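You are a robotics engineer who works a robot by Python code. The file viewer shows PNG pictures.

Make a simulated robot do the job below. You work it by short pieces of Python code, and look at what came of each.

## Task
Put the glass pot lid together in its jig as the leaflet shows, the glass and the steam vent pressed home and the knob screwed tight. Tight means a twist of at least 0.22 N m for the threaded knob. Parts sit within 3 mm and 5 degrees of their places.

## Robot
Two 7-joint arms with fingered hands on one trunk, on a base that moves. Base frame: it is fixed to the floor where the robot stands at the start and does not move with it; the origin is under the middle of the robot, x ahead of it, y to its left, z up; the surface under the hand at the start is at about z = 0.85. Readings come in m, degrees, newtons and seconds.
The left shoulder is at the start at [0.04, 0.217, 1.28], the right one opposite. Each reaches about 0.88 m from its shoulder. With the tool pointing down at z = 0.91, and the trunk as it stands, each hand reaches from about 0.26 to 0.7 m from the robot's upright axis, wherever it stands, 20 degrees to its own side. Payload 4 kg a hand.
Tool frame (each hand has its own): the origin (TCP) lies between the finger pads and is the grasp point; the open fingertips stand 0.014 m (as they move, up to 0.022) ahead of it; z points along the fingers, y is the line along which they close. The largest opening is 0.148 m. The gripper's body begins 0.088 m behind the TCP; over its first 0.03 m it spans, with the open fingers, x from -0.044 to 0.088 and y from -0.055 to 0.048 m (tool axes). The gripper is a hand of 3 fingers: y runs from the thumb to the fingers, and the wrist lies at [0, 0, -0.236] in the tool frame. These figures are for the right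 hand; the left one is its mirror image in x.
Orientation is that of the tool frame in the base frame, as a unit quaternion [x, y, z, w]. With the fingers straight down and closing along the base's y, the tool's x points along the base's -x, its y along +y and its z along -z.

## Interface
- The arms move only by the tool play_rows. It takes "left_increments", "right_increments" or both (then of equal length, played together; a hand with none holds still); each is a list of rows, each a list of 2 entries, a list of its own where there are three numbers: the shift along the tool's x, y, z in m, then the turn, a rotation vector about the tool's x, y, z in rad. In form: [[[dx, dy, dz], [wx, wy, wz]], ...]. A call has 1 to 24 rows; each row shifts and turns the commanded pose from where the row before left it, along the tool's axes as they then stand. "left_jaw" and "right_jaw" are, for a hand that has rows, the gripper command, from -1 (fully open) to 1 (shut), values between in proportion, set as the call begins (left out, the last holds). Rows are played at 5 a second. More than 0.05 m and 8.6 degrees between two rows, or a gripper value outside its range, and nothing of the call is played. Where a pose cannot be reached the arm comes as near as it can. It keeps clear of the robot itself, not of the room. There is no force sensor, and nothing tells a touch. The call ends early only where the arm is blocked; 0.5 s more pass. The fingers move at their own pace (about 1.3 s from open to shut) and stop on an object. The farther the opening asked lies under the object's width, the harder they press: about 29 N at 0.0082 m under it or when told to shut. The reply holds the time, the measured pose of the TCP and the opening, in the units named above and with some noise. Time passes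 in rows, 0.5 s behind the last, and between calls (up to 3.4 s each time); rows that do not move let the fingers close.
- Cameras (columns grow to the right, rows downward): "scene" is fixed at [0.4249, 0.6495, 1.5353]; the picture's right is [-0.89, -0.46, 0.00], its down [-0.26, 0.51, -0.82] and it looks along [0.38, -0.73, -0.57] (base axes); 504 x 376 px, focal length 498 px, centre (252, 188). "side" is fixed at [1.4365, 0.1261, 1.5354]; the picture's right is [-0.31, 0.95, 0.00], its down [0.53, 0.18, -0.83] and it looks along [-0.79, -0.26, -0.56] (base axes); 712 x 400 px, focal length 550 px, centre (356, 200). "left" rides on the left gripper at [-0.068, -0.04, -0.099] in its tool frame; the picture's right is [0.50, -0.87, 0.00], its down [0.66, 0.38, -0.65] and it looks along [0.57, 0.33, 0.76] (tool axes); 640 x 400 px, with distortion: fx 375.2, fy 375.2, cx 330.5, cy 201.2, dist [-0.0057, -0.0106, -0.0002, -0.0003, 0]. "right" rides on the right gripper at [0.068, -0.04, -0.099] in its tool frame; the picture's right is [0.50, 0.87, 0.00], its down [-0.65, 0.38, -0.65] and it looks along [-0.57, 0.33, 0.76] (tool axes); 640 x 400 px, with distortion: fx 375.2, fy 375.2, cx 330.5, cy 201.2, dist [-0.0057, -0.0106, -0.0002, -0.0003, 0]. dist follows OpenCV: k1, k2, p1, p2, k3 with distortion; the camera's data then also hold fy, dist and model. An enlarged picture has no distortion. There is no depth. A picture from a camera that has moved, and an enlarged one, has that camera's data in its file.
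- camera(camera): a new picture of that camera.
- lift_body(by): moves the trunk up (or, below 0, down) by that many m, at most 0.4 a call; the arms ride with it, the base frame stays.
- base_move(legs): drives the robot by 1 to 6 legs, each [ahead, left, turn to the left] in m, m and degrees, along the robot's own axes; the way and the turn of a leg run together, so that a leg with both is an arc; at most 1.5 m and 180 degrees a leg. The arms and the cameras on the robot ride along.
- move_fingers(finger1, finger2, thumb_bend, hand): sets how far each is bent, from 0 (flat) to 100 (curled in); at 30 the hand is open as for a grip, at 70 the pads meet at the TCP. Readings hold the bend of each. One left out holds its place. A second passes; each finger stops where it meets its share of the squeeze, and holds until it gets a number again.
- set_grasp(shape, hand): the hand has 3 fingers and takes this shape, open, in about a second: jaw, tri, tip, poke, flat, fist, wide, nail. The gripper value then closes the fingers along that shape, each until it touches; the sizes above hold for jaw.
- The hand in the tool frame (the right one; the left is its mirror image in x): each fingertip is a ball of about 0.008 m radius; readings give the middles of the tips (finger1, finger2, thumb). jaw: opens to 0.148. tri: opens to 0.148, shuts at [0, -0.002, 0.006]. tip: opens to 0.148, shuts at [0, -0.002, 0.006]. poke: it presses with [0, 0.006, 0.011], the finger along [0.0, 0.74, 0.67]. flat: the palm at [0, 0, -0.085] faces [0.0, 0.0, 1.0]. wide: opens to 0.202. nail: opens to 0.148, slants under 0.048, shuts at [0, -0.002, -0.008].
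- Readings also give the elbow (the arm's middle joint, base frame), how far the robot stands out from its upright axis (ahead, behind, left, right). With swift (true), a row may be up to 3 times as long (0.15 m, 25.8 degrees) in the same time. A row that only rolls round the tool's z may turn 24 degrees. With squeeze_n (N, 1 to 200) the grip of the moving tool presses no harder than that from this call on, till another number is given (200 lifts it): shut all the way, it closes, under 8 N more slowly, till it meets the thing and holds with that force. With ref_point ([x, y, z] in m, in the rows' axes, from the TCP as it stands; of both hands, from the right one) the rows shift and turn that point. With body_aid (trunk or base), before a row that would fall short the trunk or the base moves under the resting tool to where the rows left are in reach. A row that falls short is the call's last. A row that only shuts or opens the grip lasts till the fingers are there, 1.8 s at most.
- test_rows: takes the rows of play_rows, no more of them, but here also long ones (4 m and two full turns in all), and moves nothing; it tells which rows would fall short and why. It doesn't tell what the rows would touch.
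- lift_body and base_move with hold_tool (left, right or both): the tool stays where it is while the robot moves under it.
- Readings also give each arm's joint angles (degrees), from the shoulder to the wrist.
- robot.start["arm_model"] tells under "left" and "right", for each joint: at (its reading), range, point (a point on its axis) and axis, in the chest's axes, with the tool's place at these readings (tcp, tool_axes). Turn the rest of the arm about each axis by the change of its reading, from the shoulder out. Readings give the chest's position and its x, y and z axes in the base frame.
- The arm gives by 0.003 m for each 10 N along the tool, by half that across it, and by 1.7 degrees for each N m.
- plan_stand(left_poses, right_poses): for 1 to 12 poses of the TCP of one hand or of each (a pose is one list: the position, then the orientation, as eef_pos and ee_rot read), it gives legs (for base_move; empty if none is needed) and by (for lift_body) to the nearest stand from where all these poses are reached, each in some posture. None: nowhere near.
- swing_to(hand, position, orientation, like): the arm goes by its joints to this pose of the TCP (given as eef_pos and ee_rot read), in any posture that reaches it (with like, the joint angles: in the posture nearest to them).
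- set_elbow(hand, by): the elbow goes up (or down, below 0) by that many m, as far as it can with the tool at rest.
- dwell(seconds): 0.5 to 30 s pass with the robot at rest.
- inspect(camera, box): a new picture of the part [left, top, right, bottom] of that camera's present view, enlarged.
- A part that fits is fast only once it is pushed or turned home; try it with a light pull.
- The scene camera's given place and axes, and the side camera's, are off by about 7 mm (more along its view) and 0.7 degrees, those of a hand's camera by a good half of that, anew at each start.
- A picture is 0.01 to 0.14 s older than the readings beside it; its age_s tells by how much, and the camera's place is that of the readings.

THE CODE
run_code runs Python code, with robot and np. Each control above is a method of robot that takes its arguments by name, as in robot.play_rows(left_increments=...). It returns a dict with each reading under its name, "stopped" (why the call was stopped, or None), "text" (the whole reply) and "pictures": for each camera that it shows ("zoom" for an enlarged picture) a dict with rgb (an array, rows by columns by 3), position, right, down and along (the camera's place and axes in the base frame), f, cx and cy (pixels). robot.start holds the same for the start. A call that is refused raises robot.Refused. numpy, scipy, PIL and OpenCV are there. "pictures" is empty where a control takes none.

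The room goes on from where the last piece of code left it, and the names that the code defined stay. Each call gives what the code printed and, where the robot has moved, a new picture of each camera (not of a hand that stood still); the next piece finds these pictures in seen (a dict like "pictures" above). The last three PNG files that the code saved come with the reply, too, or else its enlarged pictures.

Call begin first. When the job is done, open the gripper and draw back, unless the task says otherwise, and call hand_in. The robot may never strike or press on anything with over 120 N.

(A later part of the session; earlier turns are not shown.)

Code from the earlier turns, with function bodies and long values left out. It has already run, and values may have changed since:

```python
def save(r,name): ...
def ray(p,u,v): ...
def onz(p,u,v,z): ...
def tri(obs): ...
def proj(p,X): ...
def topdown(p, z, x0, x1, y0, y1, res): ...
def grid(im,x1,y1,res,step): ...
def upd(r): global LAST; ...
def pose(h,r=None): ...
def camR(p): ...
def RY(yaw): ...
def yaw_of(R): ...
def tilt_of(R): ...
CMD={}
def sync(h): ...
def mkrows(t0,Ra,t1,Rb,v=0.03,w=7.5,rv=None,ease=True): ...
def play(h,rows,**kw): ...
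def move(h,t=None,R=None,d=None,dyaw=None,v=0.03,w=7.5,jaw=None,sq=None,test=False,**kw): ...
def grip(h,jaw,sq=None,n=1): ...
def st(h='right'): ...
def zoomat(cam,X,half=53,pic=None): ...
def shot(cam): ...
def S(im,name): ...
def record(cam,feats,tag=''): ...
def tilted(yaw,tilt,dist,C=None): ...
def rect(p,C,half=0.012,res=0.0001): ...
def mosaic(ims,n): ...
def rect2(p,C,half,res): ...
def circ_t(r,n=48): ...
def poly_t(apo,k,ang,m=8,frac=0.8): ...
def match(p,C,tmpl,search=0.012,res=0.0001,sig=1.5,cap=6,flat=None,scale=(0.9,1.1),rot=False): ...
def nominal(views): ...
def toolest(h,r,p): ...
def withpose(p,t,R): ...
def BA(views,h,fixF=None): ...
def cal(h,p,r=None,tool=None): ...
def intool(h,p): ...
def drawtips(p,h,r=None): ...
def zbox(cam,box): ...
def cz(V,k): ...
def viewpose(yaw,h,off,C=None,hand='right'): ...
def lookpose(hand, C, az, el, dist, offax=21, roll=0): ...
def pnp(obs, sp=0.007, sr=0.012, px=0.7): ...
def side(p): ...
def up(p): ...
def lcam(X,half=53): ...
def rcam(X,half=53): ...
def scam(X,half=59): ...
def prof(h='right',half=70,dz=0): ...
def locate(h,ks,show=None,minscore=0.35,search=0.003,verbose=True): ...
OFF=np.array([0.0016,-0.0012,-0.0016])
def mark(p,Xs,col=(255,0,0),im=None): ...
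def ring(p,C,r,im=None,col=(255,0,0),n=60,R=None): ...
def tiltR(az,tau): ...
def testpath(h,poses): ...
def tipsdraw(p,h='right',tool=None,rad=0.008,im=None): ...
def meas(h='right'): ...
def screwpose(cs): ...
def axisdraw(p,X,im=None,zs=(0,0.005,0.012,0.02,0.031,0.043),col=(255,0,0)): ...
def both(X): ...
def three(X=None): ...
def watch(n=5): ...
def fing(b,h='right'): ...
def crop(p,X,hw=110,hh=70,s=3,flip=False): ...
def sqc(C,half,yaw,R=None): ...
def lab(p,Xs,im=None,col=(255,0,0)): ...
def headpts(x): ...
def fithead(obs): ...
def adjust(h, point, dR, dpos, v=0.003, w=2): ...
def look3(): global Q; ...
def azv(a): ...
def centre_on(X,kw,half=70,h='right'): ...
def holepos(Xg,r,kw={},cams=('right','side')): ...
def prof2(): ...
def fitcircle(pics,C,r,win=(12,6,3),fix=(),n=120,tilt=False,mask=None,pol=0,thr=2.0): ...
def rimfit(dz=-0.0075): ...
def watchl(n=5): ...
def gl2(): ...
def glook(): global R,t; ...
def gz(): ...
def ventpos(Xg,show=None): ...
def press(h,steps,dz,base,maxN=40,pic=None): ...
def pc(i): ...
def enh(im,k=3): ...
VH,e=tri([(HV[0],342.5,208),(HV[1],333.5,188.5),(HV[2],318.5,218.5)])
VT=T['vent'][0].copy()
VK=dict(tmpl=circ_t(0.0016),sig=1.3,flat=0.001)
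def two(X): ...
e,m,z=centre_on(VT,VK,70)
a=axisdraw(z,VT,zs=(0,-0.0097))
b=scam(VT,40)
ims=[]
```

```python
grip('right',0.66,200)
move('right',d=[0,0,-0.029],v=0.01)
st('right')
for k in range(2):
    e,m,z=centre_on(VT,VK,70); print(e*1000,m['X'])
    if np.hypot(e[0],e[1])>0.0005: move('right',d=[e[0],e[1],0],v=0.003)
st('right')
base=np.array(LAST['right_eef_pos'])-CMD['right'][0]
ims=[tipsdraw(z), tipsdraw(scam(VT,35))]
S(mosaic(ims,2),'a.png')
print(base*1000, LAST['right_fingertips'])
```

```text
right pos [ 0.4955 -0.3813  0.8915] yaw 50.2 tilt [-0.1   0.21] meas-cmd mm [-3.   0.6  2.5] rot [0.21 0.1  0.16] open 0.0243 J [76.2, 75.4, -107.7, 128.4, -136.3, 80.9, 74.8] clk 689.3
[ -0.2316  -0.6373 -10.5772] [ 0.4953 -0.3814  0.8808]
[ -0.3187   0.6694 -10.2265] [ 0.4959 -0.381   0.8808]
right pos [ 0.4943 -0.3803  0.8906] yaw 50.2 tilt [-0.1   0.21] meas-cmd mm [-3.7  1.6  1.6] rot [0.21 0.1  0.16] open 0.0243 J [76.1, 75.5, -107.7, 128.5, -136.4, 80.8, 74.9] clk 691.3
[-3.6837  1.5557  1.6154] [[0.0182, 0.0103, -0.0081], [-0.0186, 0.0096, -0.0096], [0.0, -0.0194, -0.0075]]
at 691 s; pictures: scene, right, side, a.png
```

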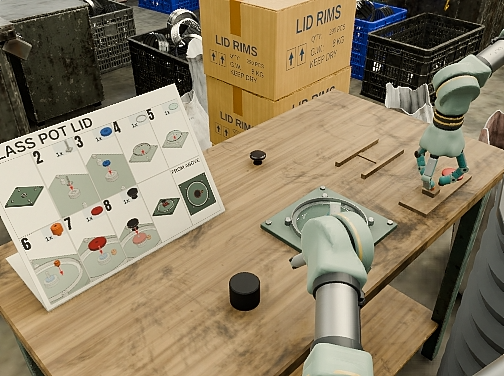

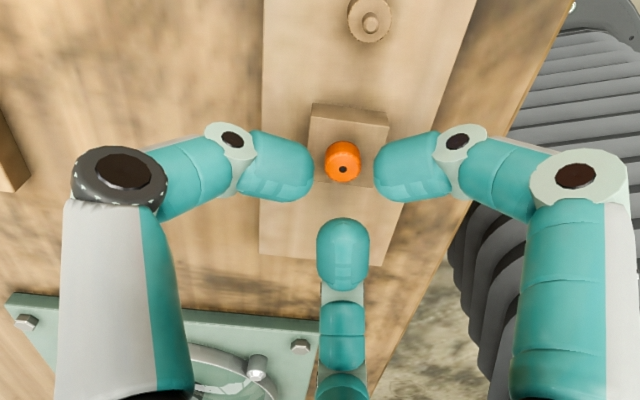

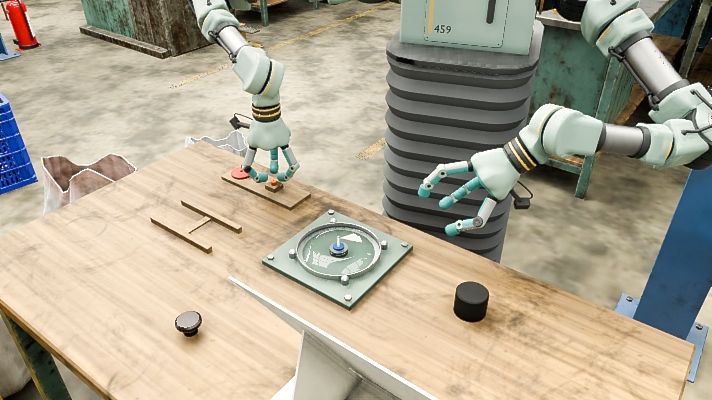

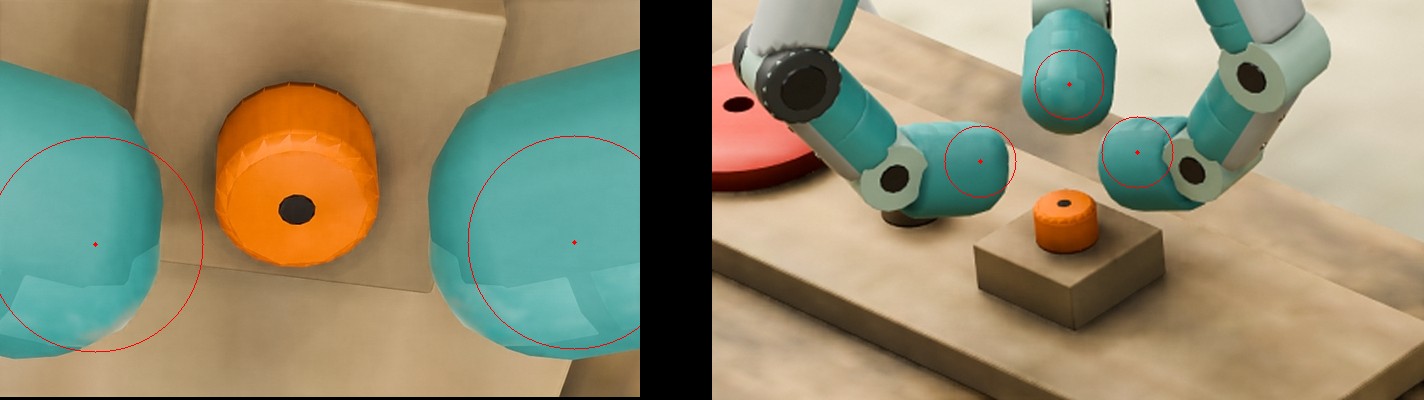

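```python
move('right',d=[0,0,-0.009],v=0.003)
st('right')
base=np.array([-3.2,1.0,2.2])/1000
press('right',7,0.0015,base,maxN=5)
e,m,z=centre_on(VT,VK,70); print(e*1000,m['X'])
ims=[tipsdraw(z), tipsdraw(scam(VT,35))]
S(mosaic(ims,2),'a.png')
```

```text
right pos [ 0.4946 -0.3795  0.8827] yaw 50.2 tilt [-0.1   0.21] meas-cmd mm [-3.4  2.4  2.7] rot [0.21 0.1  0.16] open 0.0243 J [74.9, 74.8, -107.8, 127.8, -137.0, 79.7, 75.7] clk 692.6
0 z 0.8821 give mm [0.7 0.5 1.4] ~N 5 tips z [-0.0081, -0.0096, -0.0075] r [0.0209, 0.0209, 0.0194]
1 z 0.8787 give mm [ 1.7  0.2 -0.5] ~N -2 tips z [-0.0081, -0.0096, -0.0075] r [0.0209, 0.0209, 0.0194]
2 z 0.8781 give mm [0.9 0.9 0.4] ~N 1 tips z [-0.0081, -0.0096, -0.0075] r [0.0209, 0.0209, 0.0194]
3 z 0.8752 give mm [ 0.5  0.3 -1. ] ~N -3 tips z [-0.0081, -0.0096, -0.0075] r [0.0209, 0.0209, 0.0194]
4 z 0.8752 give mm [ 0.8 -0.7  0.5] ~N 2 tips z [-0.0081, -0.0096, -0.0075] r [0.0209, 0.0209, 0.0194]
5 z 0.8735 give mm [ 0.7 -1.3  0.3] ~N 1 tips z [-0.0081, -0.0096, -0.0075] r [0.0209, 0.0209, 0.0194]
6 z 0.8714 give mm [-1.1 -0.8 -0.3] ~N -1 tips z [-0.0081, -0.0096, -0.0075] r [0.02, 0.0209, 0.0194]
[0.6782 0.1017 9.5022] [ 0.4945 -0.3815  0.8808]
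at 698 s; pictures: scene, right, side, a.png
```

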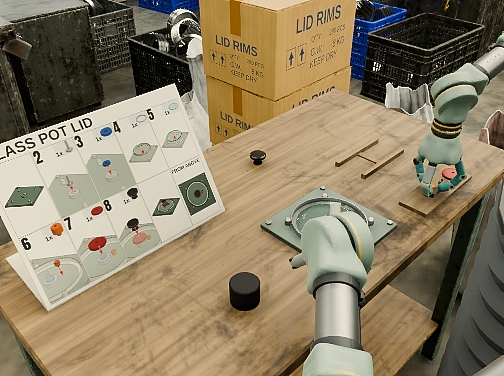

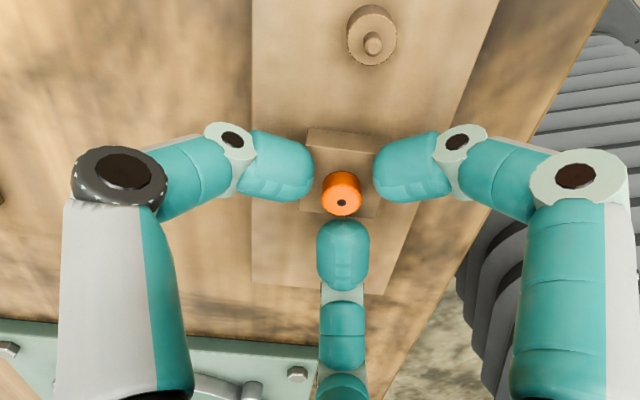

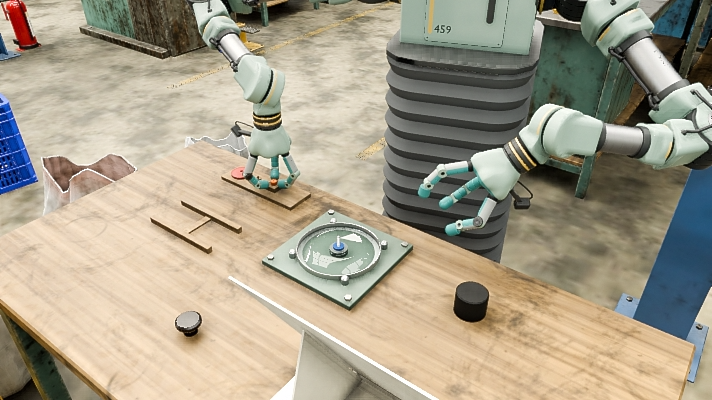

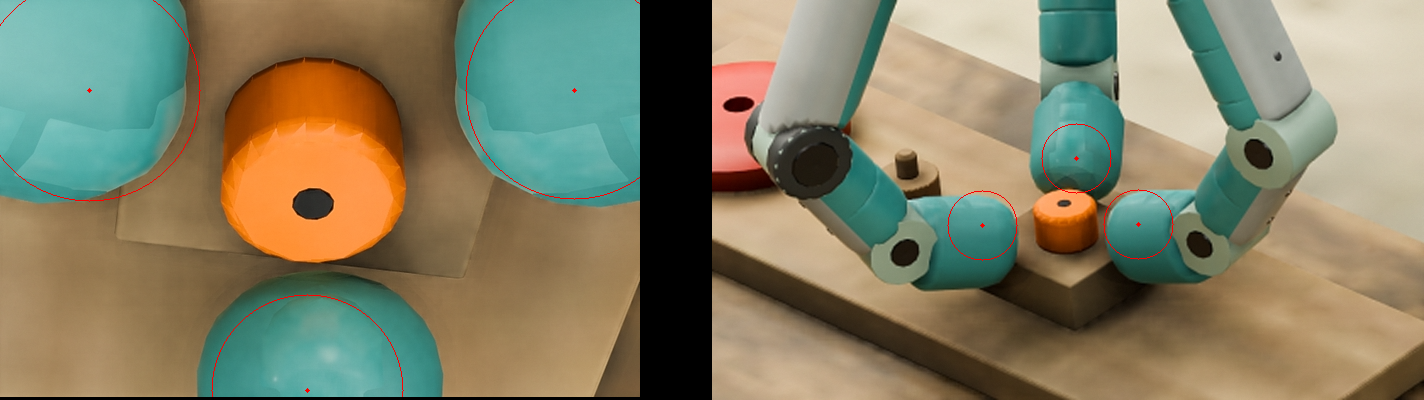

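```python
press('right',1,0.0015,base,maxN=5)
grip('right',0.78,200); st('right'); watch(2)
ims=[tipsdraw(rcam(VT,70)), tipsdraw(scam(VT,35))]
grip('right',1.0,5); st('right'); watch(3); st('right')
ims+=[tipsdraw(rcam(VT,70)), tipsdraw(scam(VT,35))]
S(mosaic(ims,2),'a.png')
```

```text
0 z 0.8717 give mm [-0.2  0.1  1.5] ~N 5 tips z [-0.0088, -0.009, -0.0094] r [0.0208, 0.0191, 0.0195]
right pos [ 0.4943 -0.3816  0.8698] yaw 50.2 tilt [-0.1   0.21] meas-cmd mm [-3.7  0.3  1.8] rot [0.21 0.1  0.16] open 0.0162 J [73.0, 74.1, -108.0, 126.3, -137.8, 77.7, 76.5] clk 699.5
 r [15.3 14.8 15.7] z [-8.9 -9.  -9.3] spread 0.9
right pos [ 0.4952 -0.3821  0.8729] yaw 50.2 tilt [-0.1   0.21] meas-cmd mm [-2.8 -0.2  4.9] rot [0.21 0.1  0.16] open 0.0118 J [73.1, 74.2, -108.0, 126.4, -137.7, 77.8, 76.4] clk 701.3
 r [12.3 13.9 13.5] z [-9.3 -9.3 -9.4] spread 0.0
right pos [ 0.4952 -0.3821  0.8729] yaw 50.2 tilt [-0.1   0.21] meas-cmd mm [-2.8 -0.2  4.9] rot [0.21 0.1  0.16] open 0.0119 J [73.0, 74.2, -108.0, 126.4, -137.8, 77.8, 76.4] clk 702.9
at 703 s; pictures: scene, right, side, a.png
```

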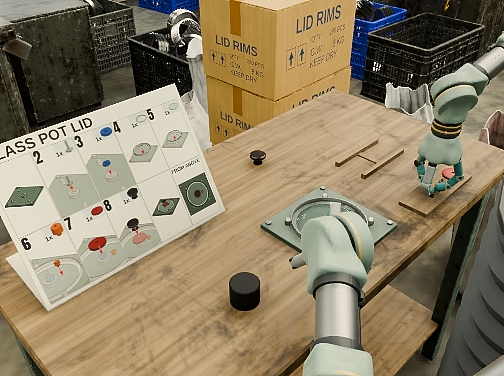

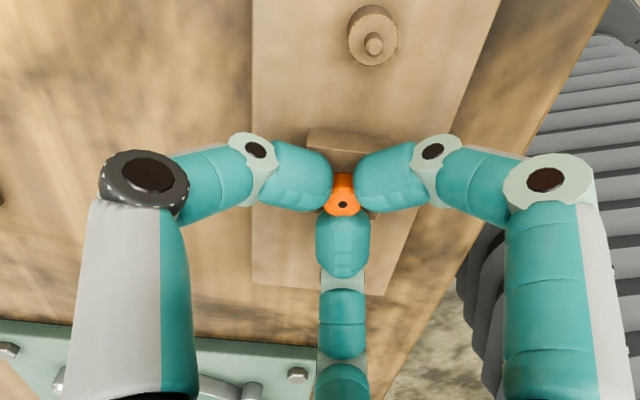

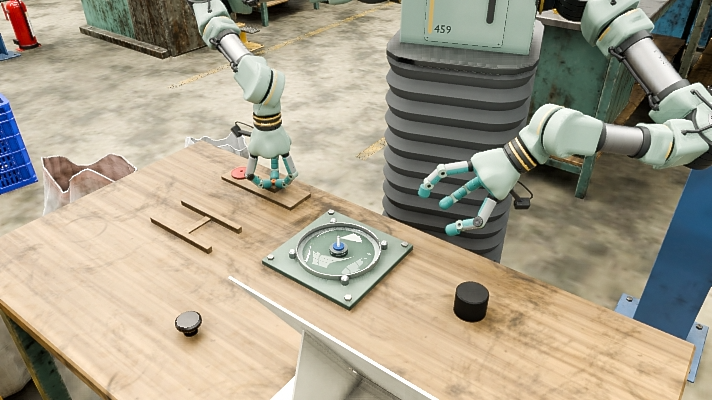

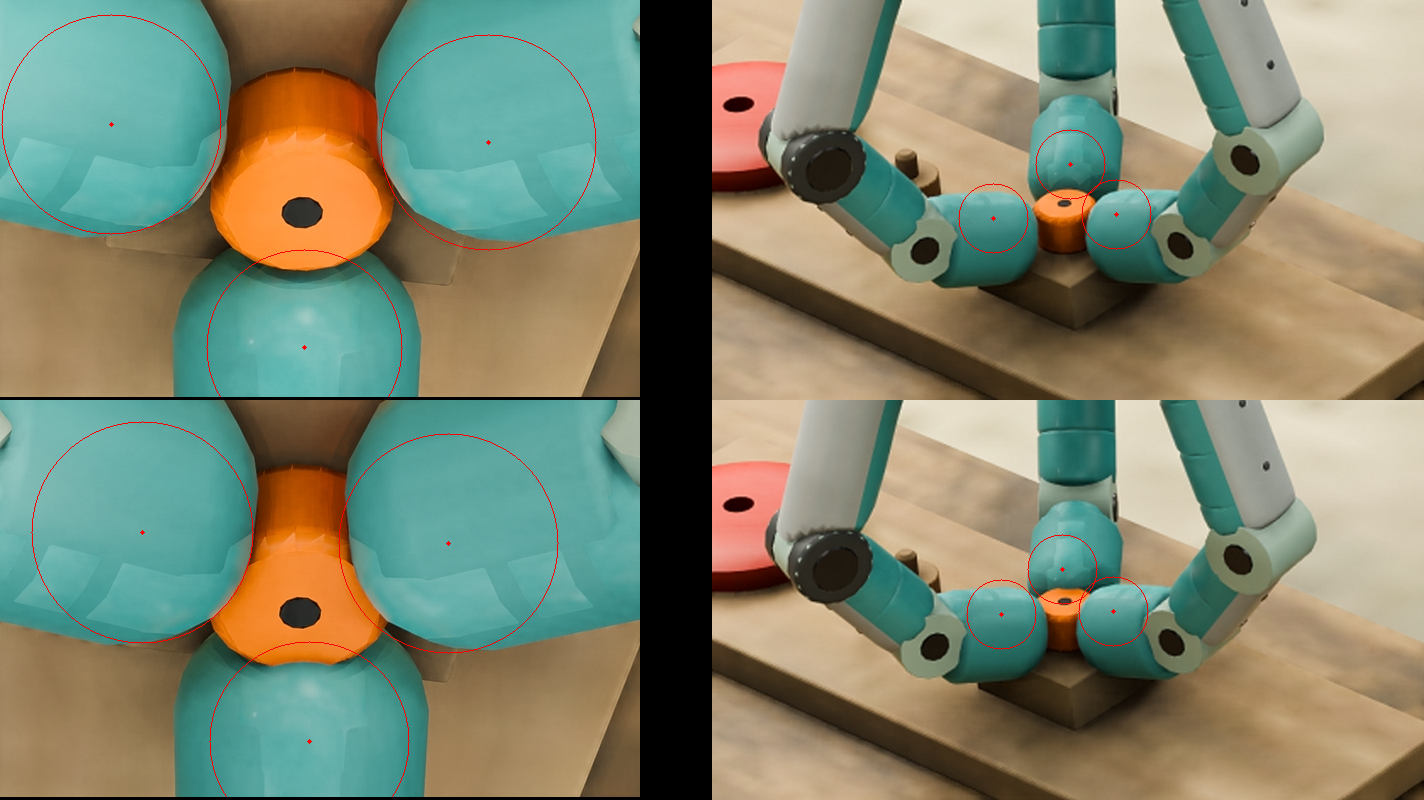

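```python
ims=[]
for k in range(2):
    move('right',d=[0,0,0.003],v=0.003); st('right'); watch(2)
    ims+=[rcam(VT,70)['rgb'], scam(VT,35)['rgb']]
S(mosaic(ims,2),'a.png')
```

```text
right pos [ 0.4955 -0.3805  0.8726] yaw 50.2 tilt [-0.1   0.21] meas-cmd mm [-2.5  1.4  1.6] rot [0.21 0.1  0.16] open 0.0119 J [73.3, 74.3, -107.9, 126.6, -137.6, 78.2, 76.2] clk 703.7
 r [12.3 12.5 13.5] z [-9.3 -8.9 -9.4] spread 0.0
right pos [ 0.4947 -0.3816  0.8757] yaw 50.2 tilt [-0.1   0.21] meas-cmd mm [-3.3  0.3  1.7] rot [0.21 0.1  0.16] open 0.0119 J [73.7, 74.5, -107.7, 126.9, -137.4, 78.7, 76.0] clk 705.4
 r [12.3 12.5 14.3] z [-9.3 -8.9 -8.9] spread 0.0
at 706 s; pictures: scene, right, side, a.png
```

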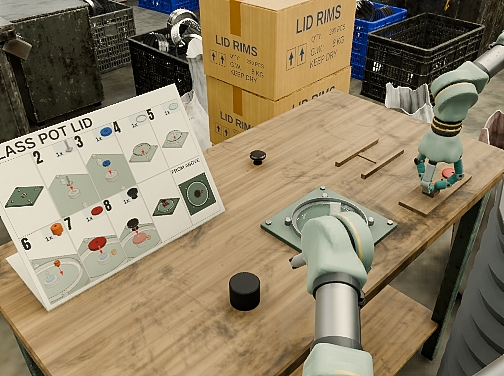

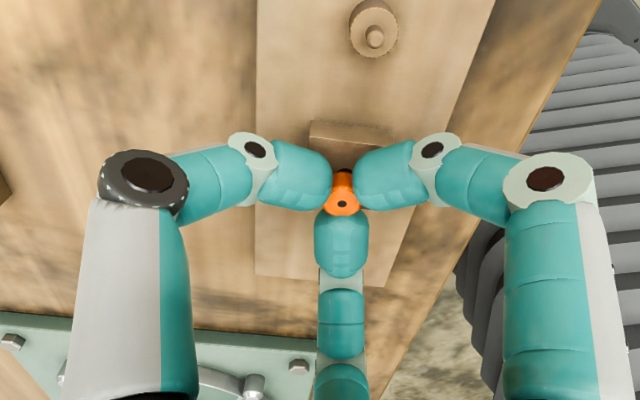

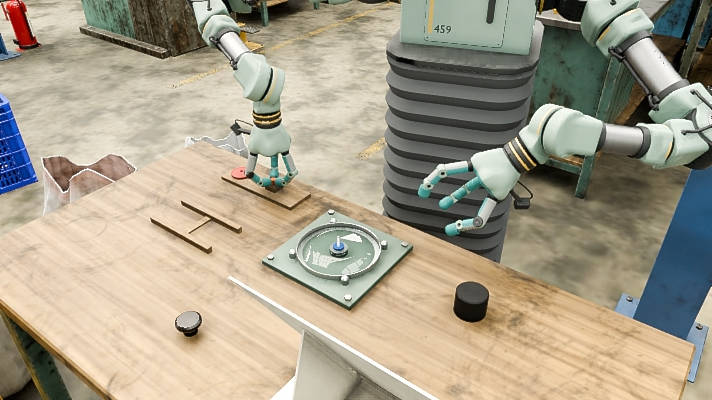

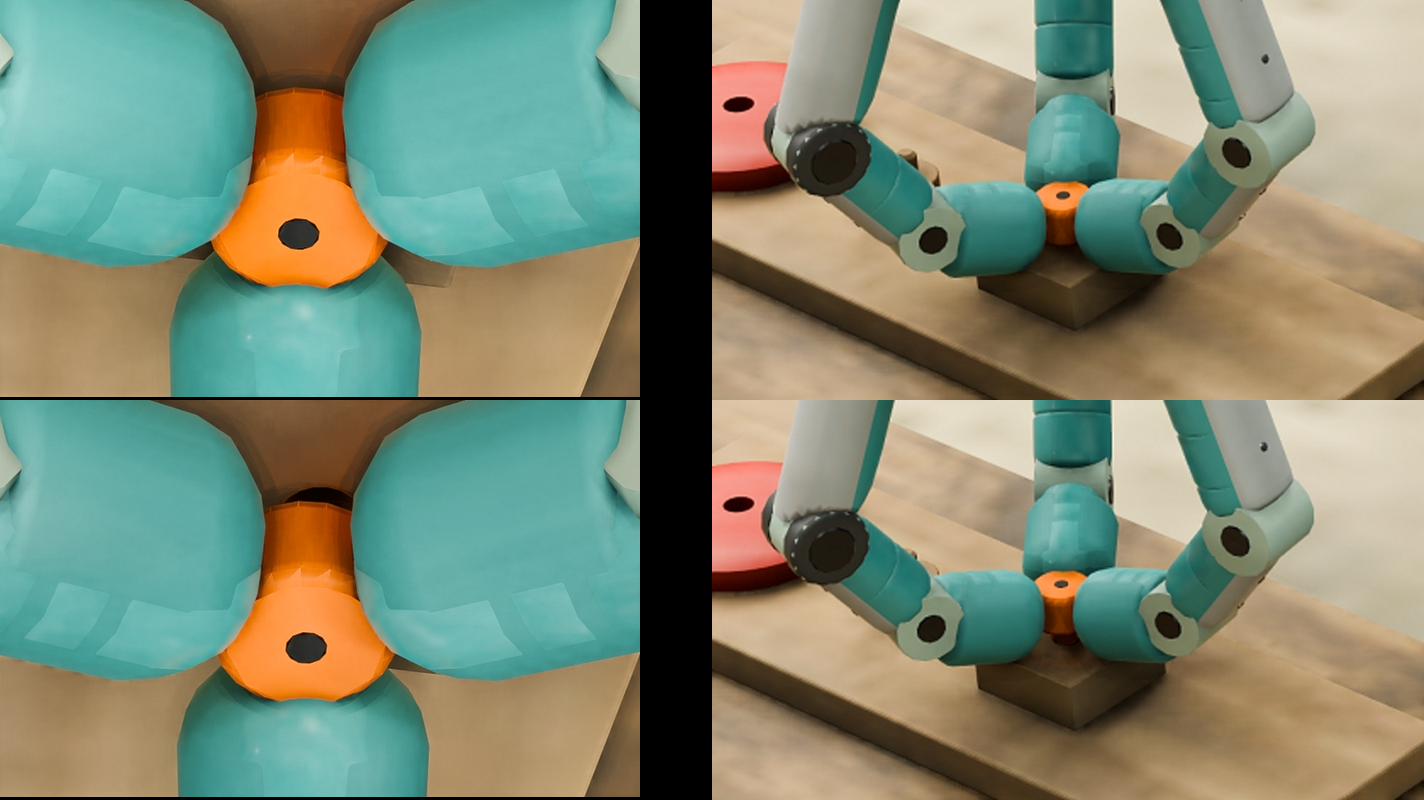

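```python
def venthand():
    t,R=pose('right'); X=t+R.apply([0,0,-0.0098])
    z=rcam(X,53); m=match(z,X,search=0.004,**VK); t,R=z['tool']
    return R.inv().apply(m['X']-t)*1000,z
ims=[]
print(venthand()[0])
for k in range(2):
    move('right',d=[0,0,0.007],v=0.004); st('right'); watch(2)
    v,z=venthand(); print(v)
    ims+=[z['rgb'], scam(VT+[0,0,0.006],35)['rgb']]
S(mosaic(ims,2),'a.png')
```

```text
[-0.7988 -0.0513 -9.7082]
right pos [ 0.4946 -0.3828  0.882 ] yaw 50.2 tilt [-0.1   0.21] meas-cmd mm [-3.4 -0.9  1. ] rot [0.21 0.1  0.16] open 0.0118 J [74.5, 75.1, -107.2, 127.7, -137.0, 79.8, 75.2] clk 707.2
 r [12.3 13.  14.2] z [-9.3 -8.2 -7.8] spread 0.6
[-1.2298  0.1177 -8.8943]
right pos [ 0.4941 -0.3808  0.8896] yaw 50.2 tilt [-0.1   0.21] meas-cmd mm [-3.9  1.1  1.6] rot [0.21 0.1  0.16] open 0.0111 J [79.5, 75.4, -111.3, 128.8, -135.8, 80.0, 75.7] clk 709.1
 r [11.8 13.  14.2] z [-7.9 -8.2 -7.8] spread 0.0
[ -0.0976  -0.2957 -10.0211]
at 710 s; pictures: scene, right, side, a.png
```

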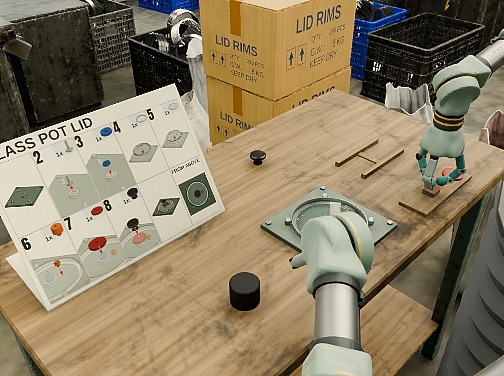

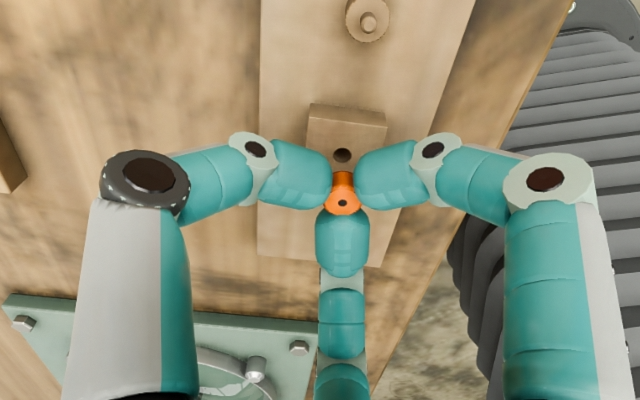

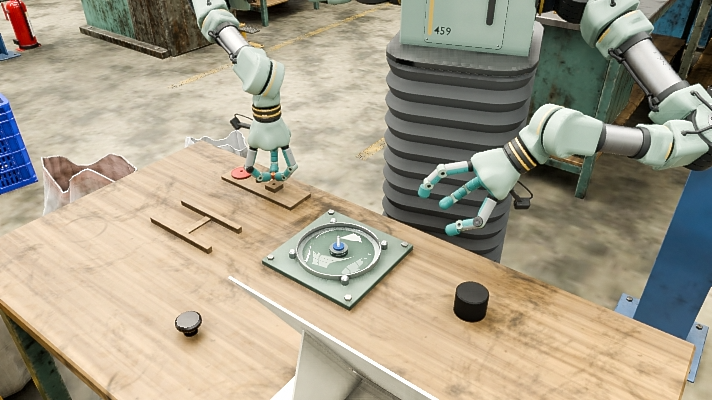

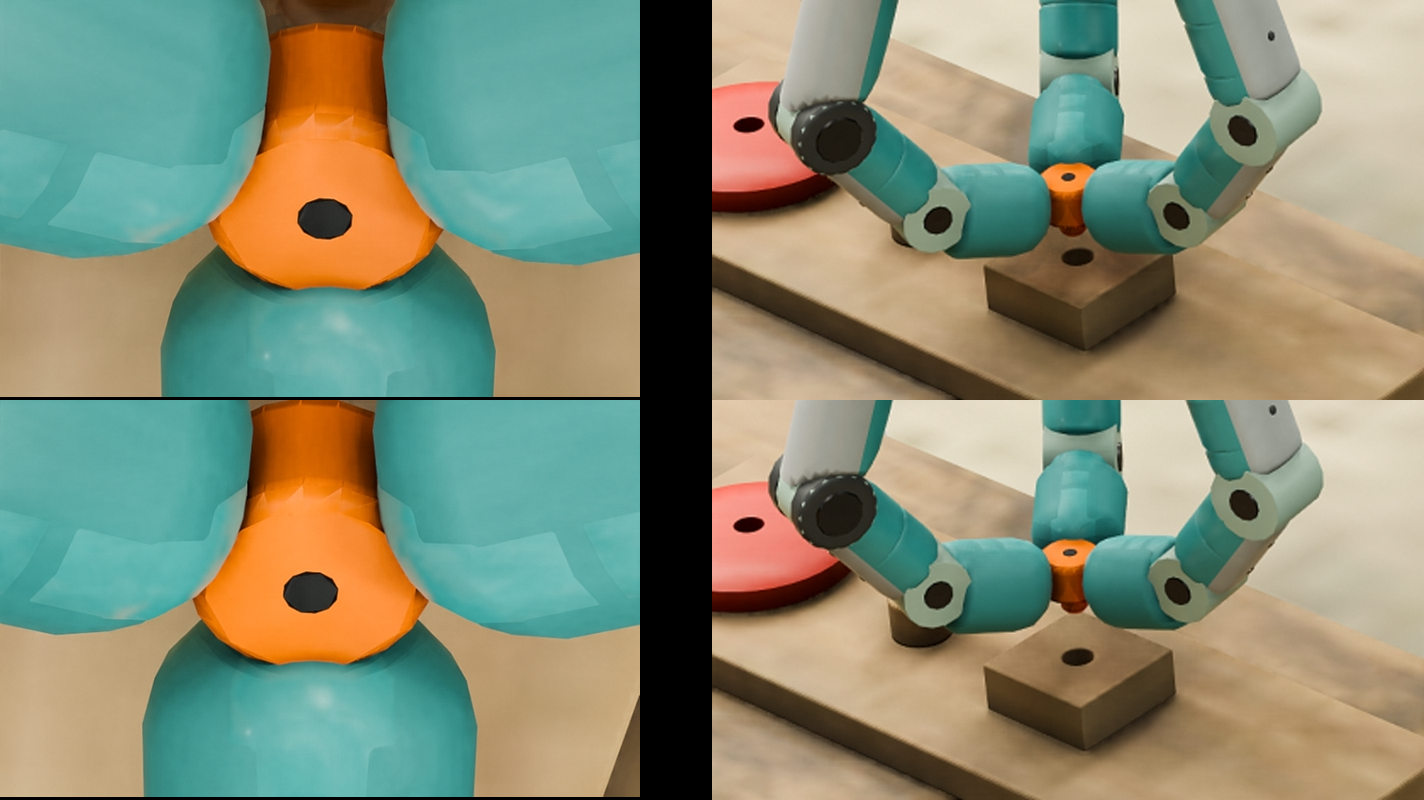

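```python
def vraw():
    z=zbox('right',[290,150,396,216+30])
    im=z['rgb'].astype(float); g=im.sum(2)
    org=(im[...,0]>150)&(im[...,0]>1.5*im[...,1])
    import scipy.ndimage as ni
    f=ni.binary_fill_holes(ni.binary_closing(org,iterations=2))
    hole=f&(im[...,0]<110)&(im[...,0]<1.5*im[...,1]+10)
    lab,n=ni.label(hole); 
    k=np.argmax(ni.sum(hole,lab,range(1,n+1)))+1
    v,u=ni.center_of_mass(lab==k)
    return round(u,1),round(v,1),int((lab==k).sum()),z
for k in range(4):
    u,v,a,z=vraw(); print(u,v,a,LAST['right_opening'],LAST['clock']); upd(robot.dwell(seconds=1.5))
S(z,'a.png')
```

```text
317.3 218.7 701 0.0106 710.1
314.9 224.5 711 0.0114 711.6
315.8 222.3 705 0.0114 713.1
315.8 222.3 704 0.0114 714.6
at 716 s; pictures: scene, side, a.png
```

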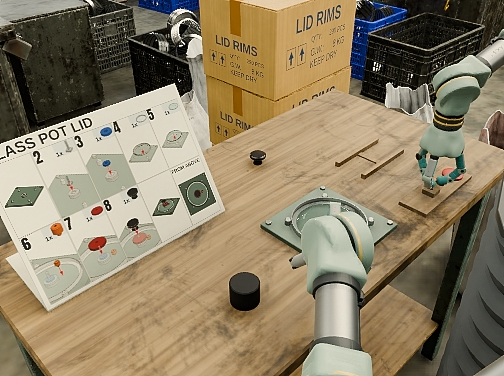

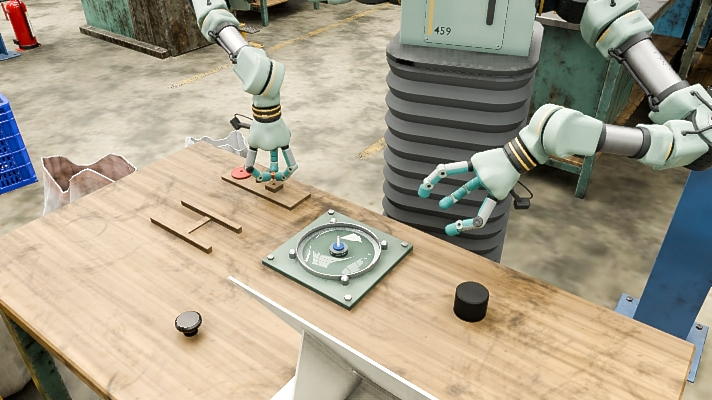

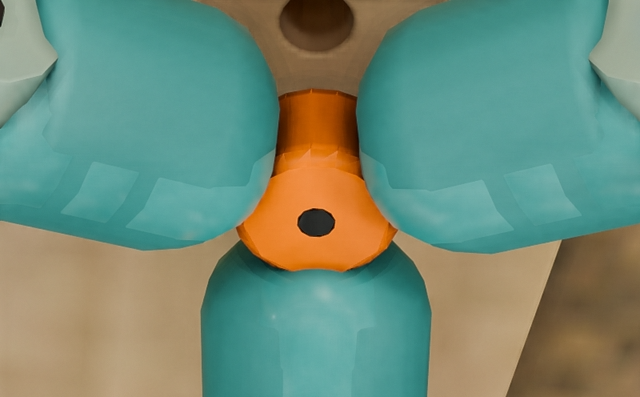

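```python
move('right',t=[CMD['right'][0][0],CMD['right'][0][1],0.909],v=0.005)
print(vraw()[:3])
print(move('right',t=VH*[1,1,0]+[0,0,0.911]+OFF,R=-10,test=True))
move('right',t=VH*[1,1,0]+[0,0,0.911]+OFF,R=-10,v=0.012,w=3)
st('right'); print(vraw()[:3],LAST['right_opening'])
t,R=pose('right')
a=lcam(VH+[0,0,0.012],53); b=rcam(VH+[0,0,0.01],70); c=scam(VH+[0,0,0.012],35)
S(mosaic([axisdraw(a,VH),axisdraw(b,VH),axisdraw(c,VH)],2),'a.png')
```

```text
(np.float64(321.7), np.float64(222.2), 705)
every row is in reach
right fingertips at the last pose, as now bent (base frame): [[0.64, -0.19, 0.919], [0.663, -0.194, 0.92], [0.649, -0.211, 0.92]]
right pos [ 0.6514 -0.1979  0.9108] yaw -9.6 tilt [-0.09  0.24] meas-cmd mm [-2.7  2.   1.4] rot [0.24 0.09 0.36] open 0.0115 J [75.0, 38.5, -92.9, 104.3, -134.1, 97.0, 137.4] clk 723.6
(np.float64(317.3), np.float64(224.7), 721) 0.0115
at 724 s; pictures: scene, right, side, a.png
```

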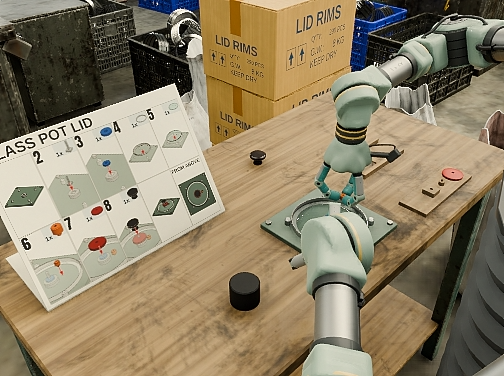

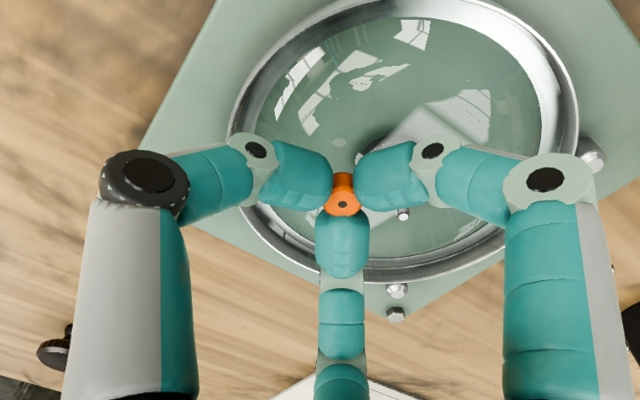

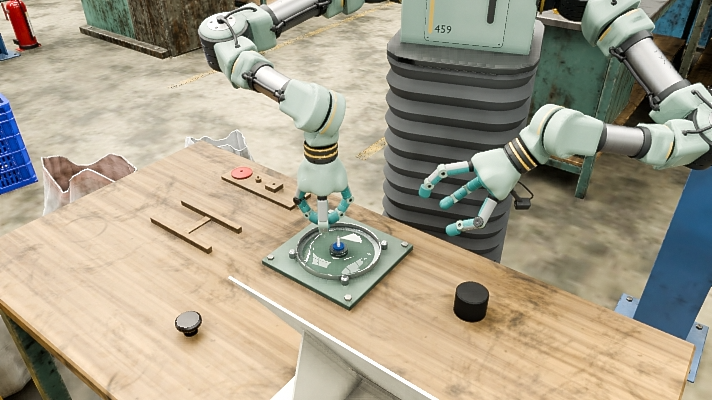

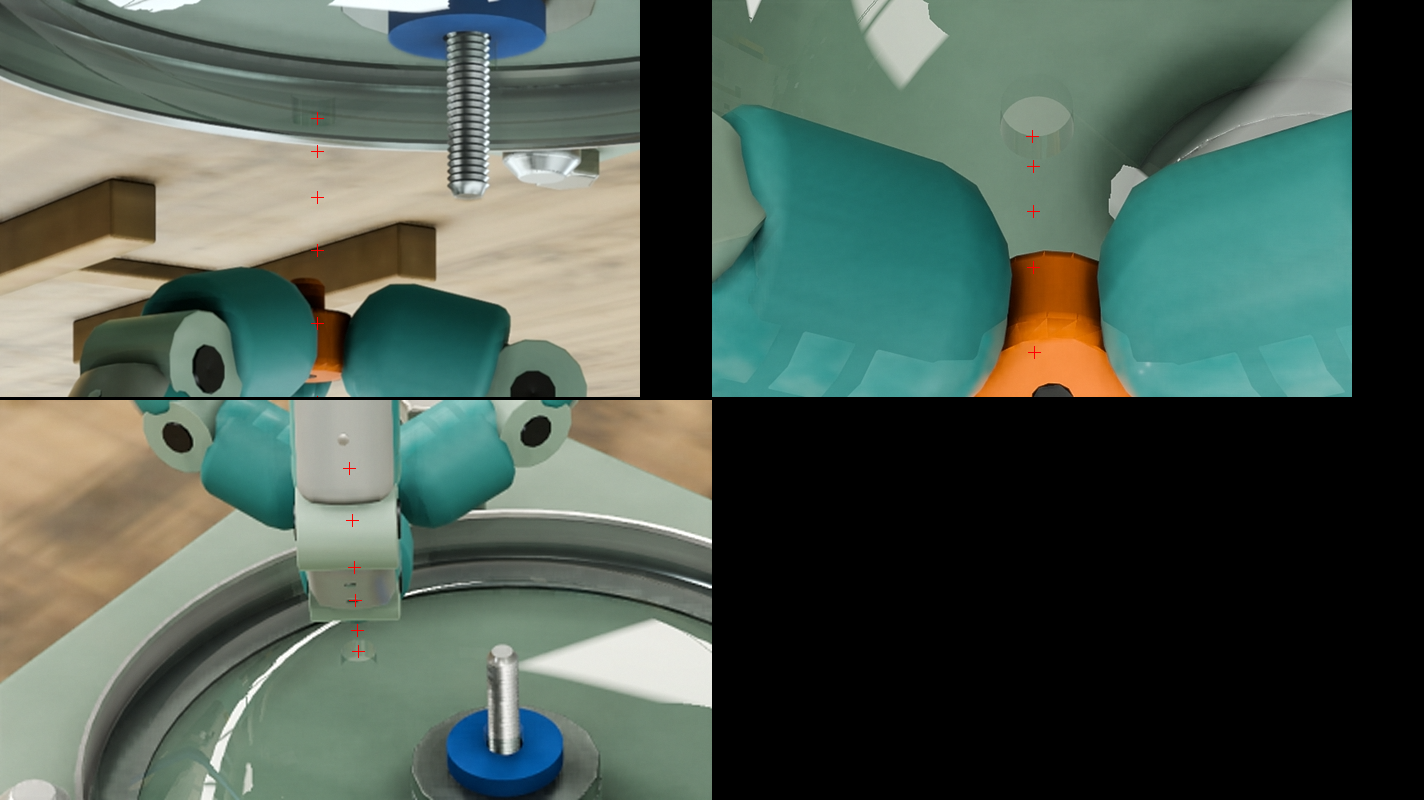

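```python
print('left right',a['right'],'right right',b['right'])
dl=a['right']*[1,1,0]; dl/=np.linalg.norm(dl); dr=b['right']*[1,1,0]; dr/=np.linalg.norm(dr)
corr=np.linalg.solve(np.array([dl[:2],dr[:2]]),[0.0013,-0.0009]); print(corr)
move('right',d=[corr[0],corr[1],-0.014],v=0.004)
st('right')
def vlook():
    global a,b
    a=lcam(VH+[0,0,0.007],27); b=rcam(VH+[0,0,0.012],60)
    A=crop(a,VH+[0,0,0.007],170,130,2,flip=True); B=crop(b,VH+[0,0,0.012],170,190,2)
    i1=axisdraw(A,VH,zs=(-0.004,0,0.004,0.008,0.014,0.02)); i2=axisdraw(B,VH,zs=(-0.004,0,0.004,0.008,0.014,0.02,0.026))
    S(mosaic([i1,i2],2),'a.png'); return A,B
A,B=vlook()
```

```text
left right [ 0.95    0.3122 -0.0013] right right [-0.3442  0.9388 -0.0121]
[ 0.0015 -0.0004]
right pos [ 0.6519 -0.199   0.8965] yaw -9.6 tilt [-0.09  0.24] meas-cmd mm [-3.7  1.3  1.1] rot [0.24 0.09 0.36] open 0.0114 J [73.4, 38.3, -93.1, 102.9, -134.9, 95.5, 137.3] clk 725.3
at 725 s; pictures: scene, right, side, a.png
```

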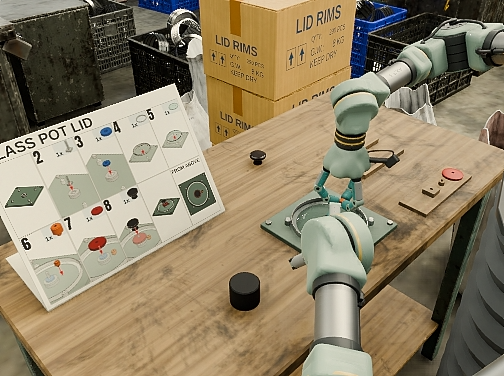

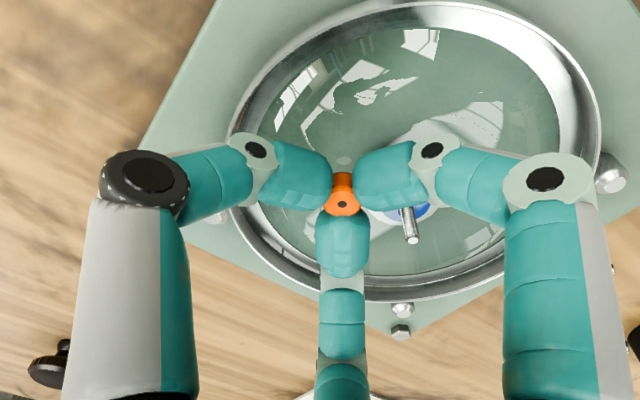

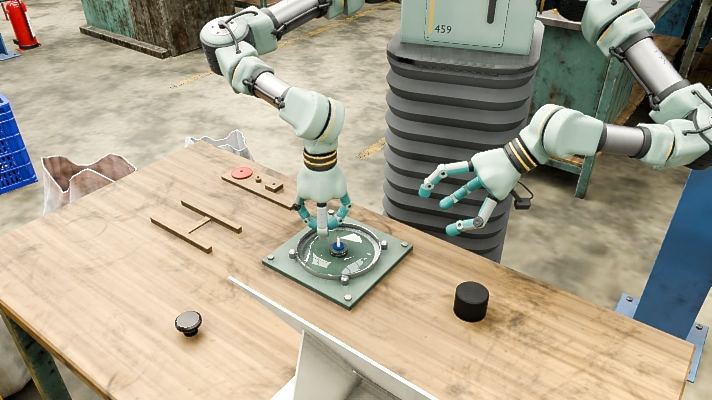

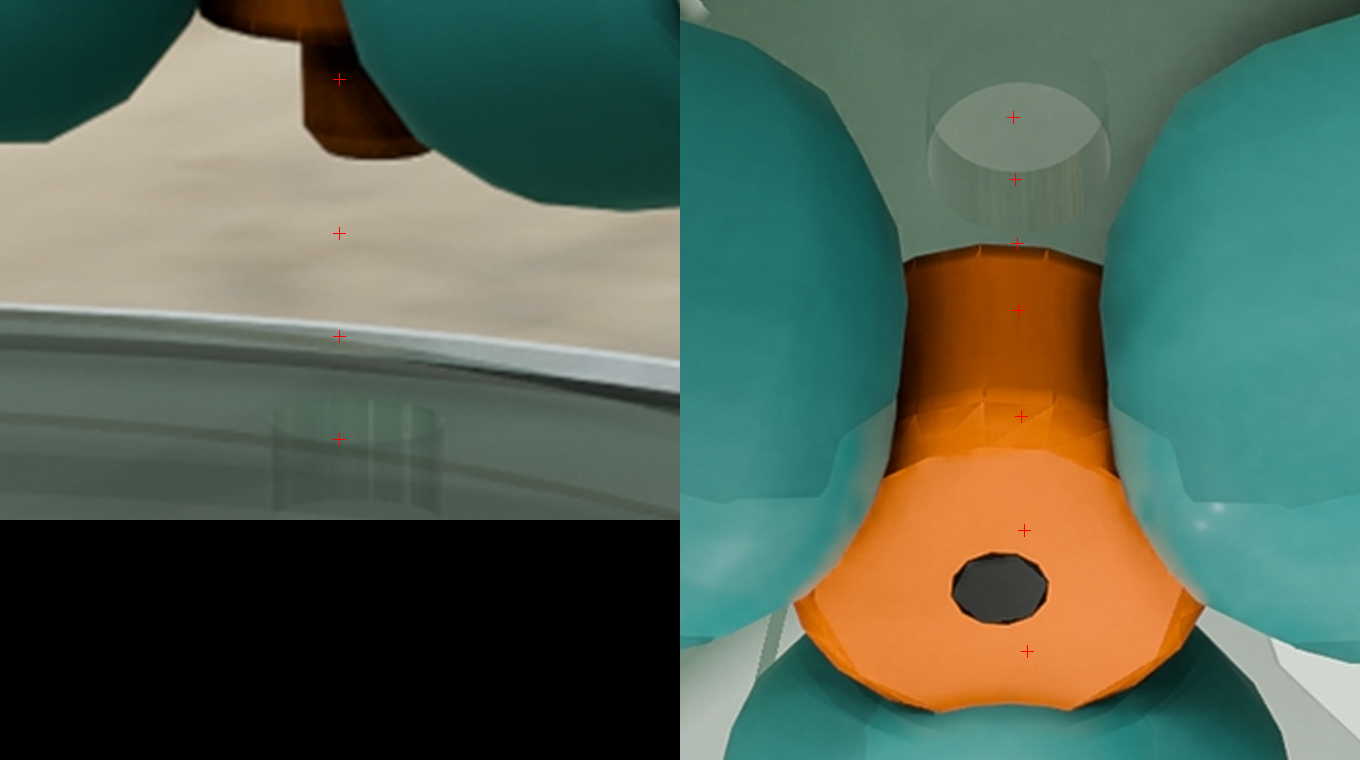

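```python
def vcorr(l,r,dz):
    c=np.linalg.solve(np.array([dl[:2],dr[:2]]),[l/1000,r/1000])
    move('right',d=[c[0],c[1],dz/1000],v=0.002); st('right')
vcorr(0.8,0.9,-7)
def vlook(zc=0.003):
    global a,b
    a=lcam(VH+[0,0,zc],27); b=rcam(VH+[0,0,zc+0.005],60)
    A=crop(a,VH+[0,0,zc],170,130,2,flip=True); B=crop(b,VH+[0,0,zc+0.005],170,190,2)
    i1=axisdraw(A,VH,zs=(-0.004,0,0.004,0.008,0.014,0.02)); i2=axisdraw(B,VH,zs=(-0.004,0,0.004,0.008,0.014,0.02,0.026))
    S(mosaic([i1,i2],2),'a.png'); return A,B
A,B=vlook()
```

```text
right pos [ 0.6524 -0.1976  0.891 ] yaw -9.6 tilt [-0.09  0.24] meas-cmd mm [-3.7  1.5  2.6] rot [0.24 0.09 0.36] open 0.0114 J [72.7, 37.9, -93.1, 102.3, -135.2, 95.0, 137.4] clk 726.8
at 727 s; pictures: scene, right, side, a.png
```

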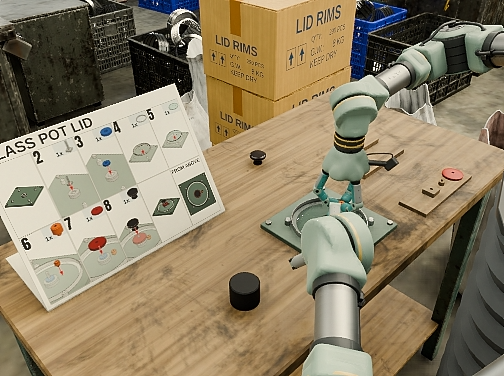

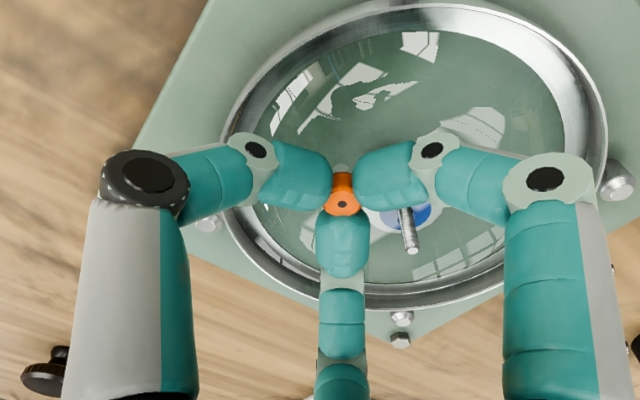

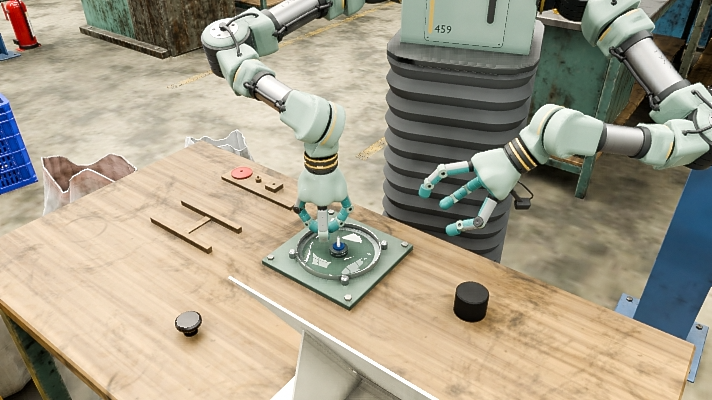

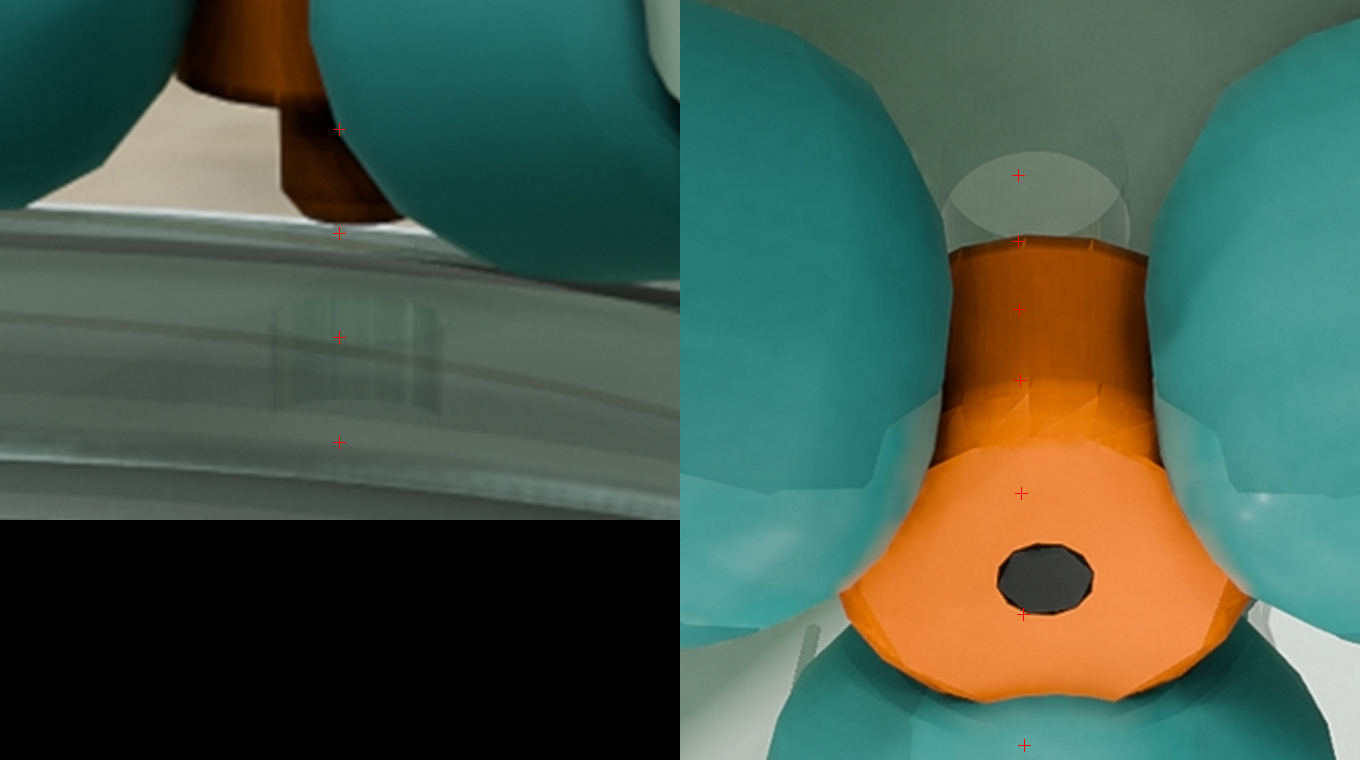

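```python
base=np.array([-3.5,1.4,1.8])/1000
press('right',3,0.002,base,maxN=9)
A,B=vlook(0.002); print(LAST['right_opening'])
```

```text
0 z 0.8882 give mm [-0.3 -0.8  0. ] ~N 0 tips z [-0.0094, -0.0084, -0.0083] r [0.0131, 0.0127, 0.0125]
1 z 0.8871 give mm [ 1.1 -0.2  0.9] ~N 3 tips z [-0.0094, -0.0084, -0.0083] r [0.0131, 0.0127, 0.0125]
2 z 0.8851 give mm [ 0.5 -0.6  0.9] ~N 3 tips z [-0.0094, -0.0084, -0.0097] r [0.0131, 0.0127, 0.0139]
0.0116
at 730 s; pictures: scene, right, side, a.png
```

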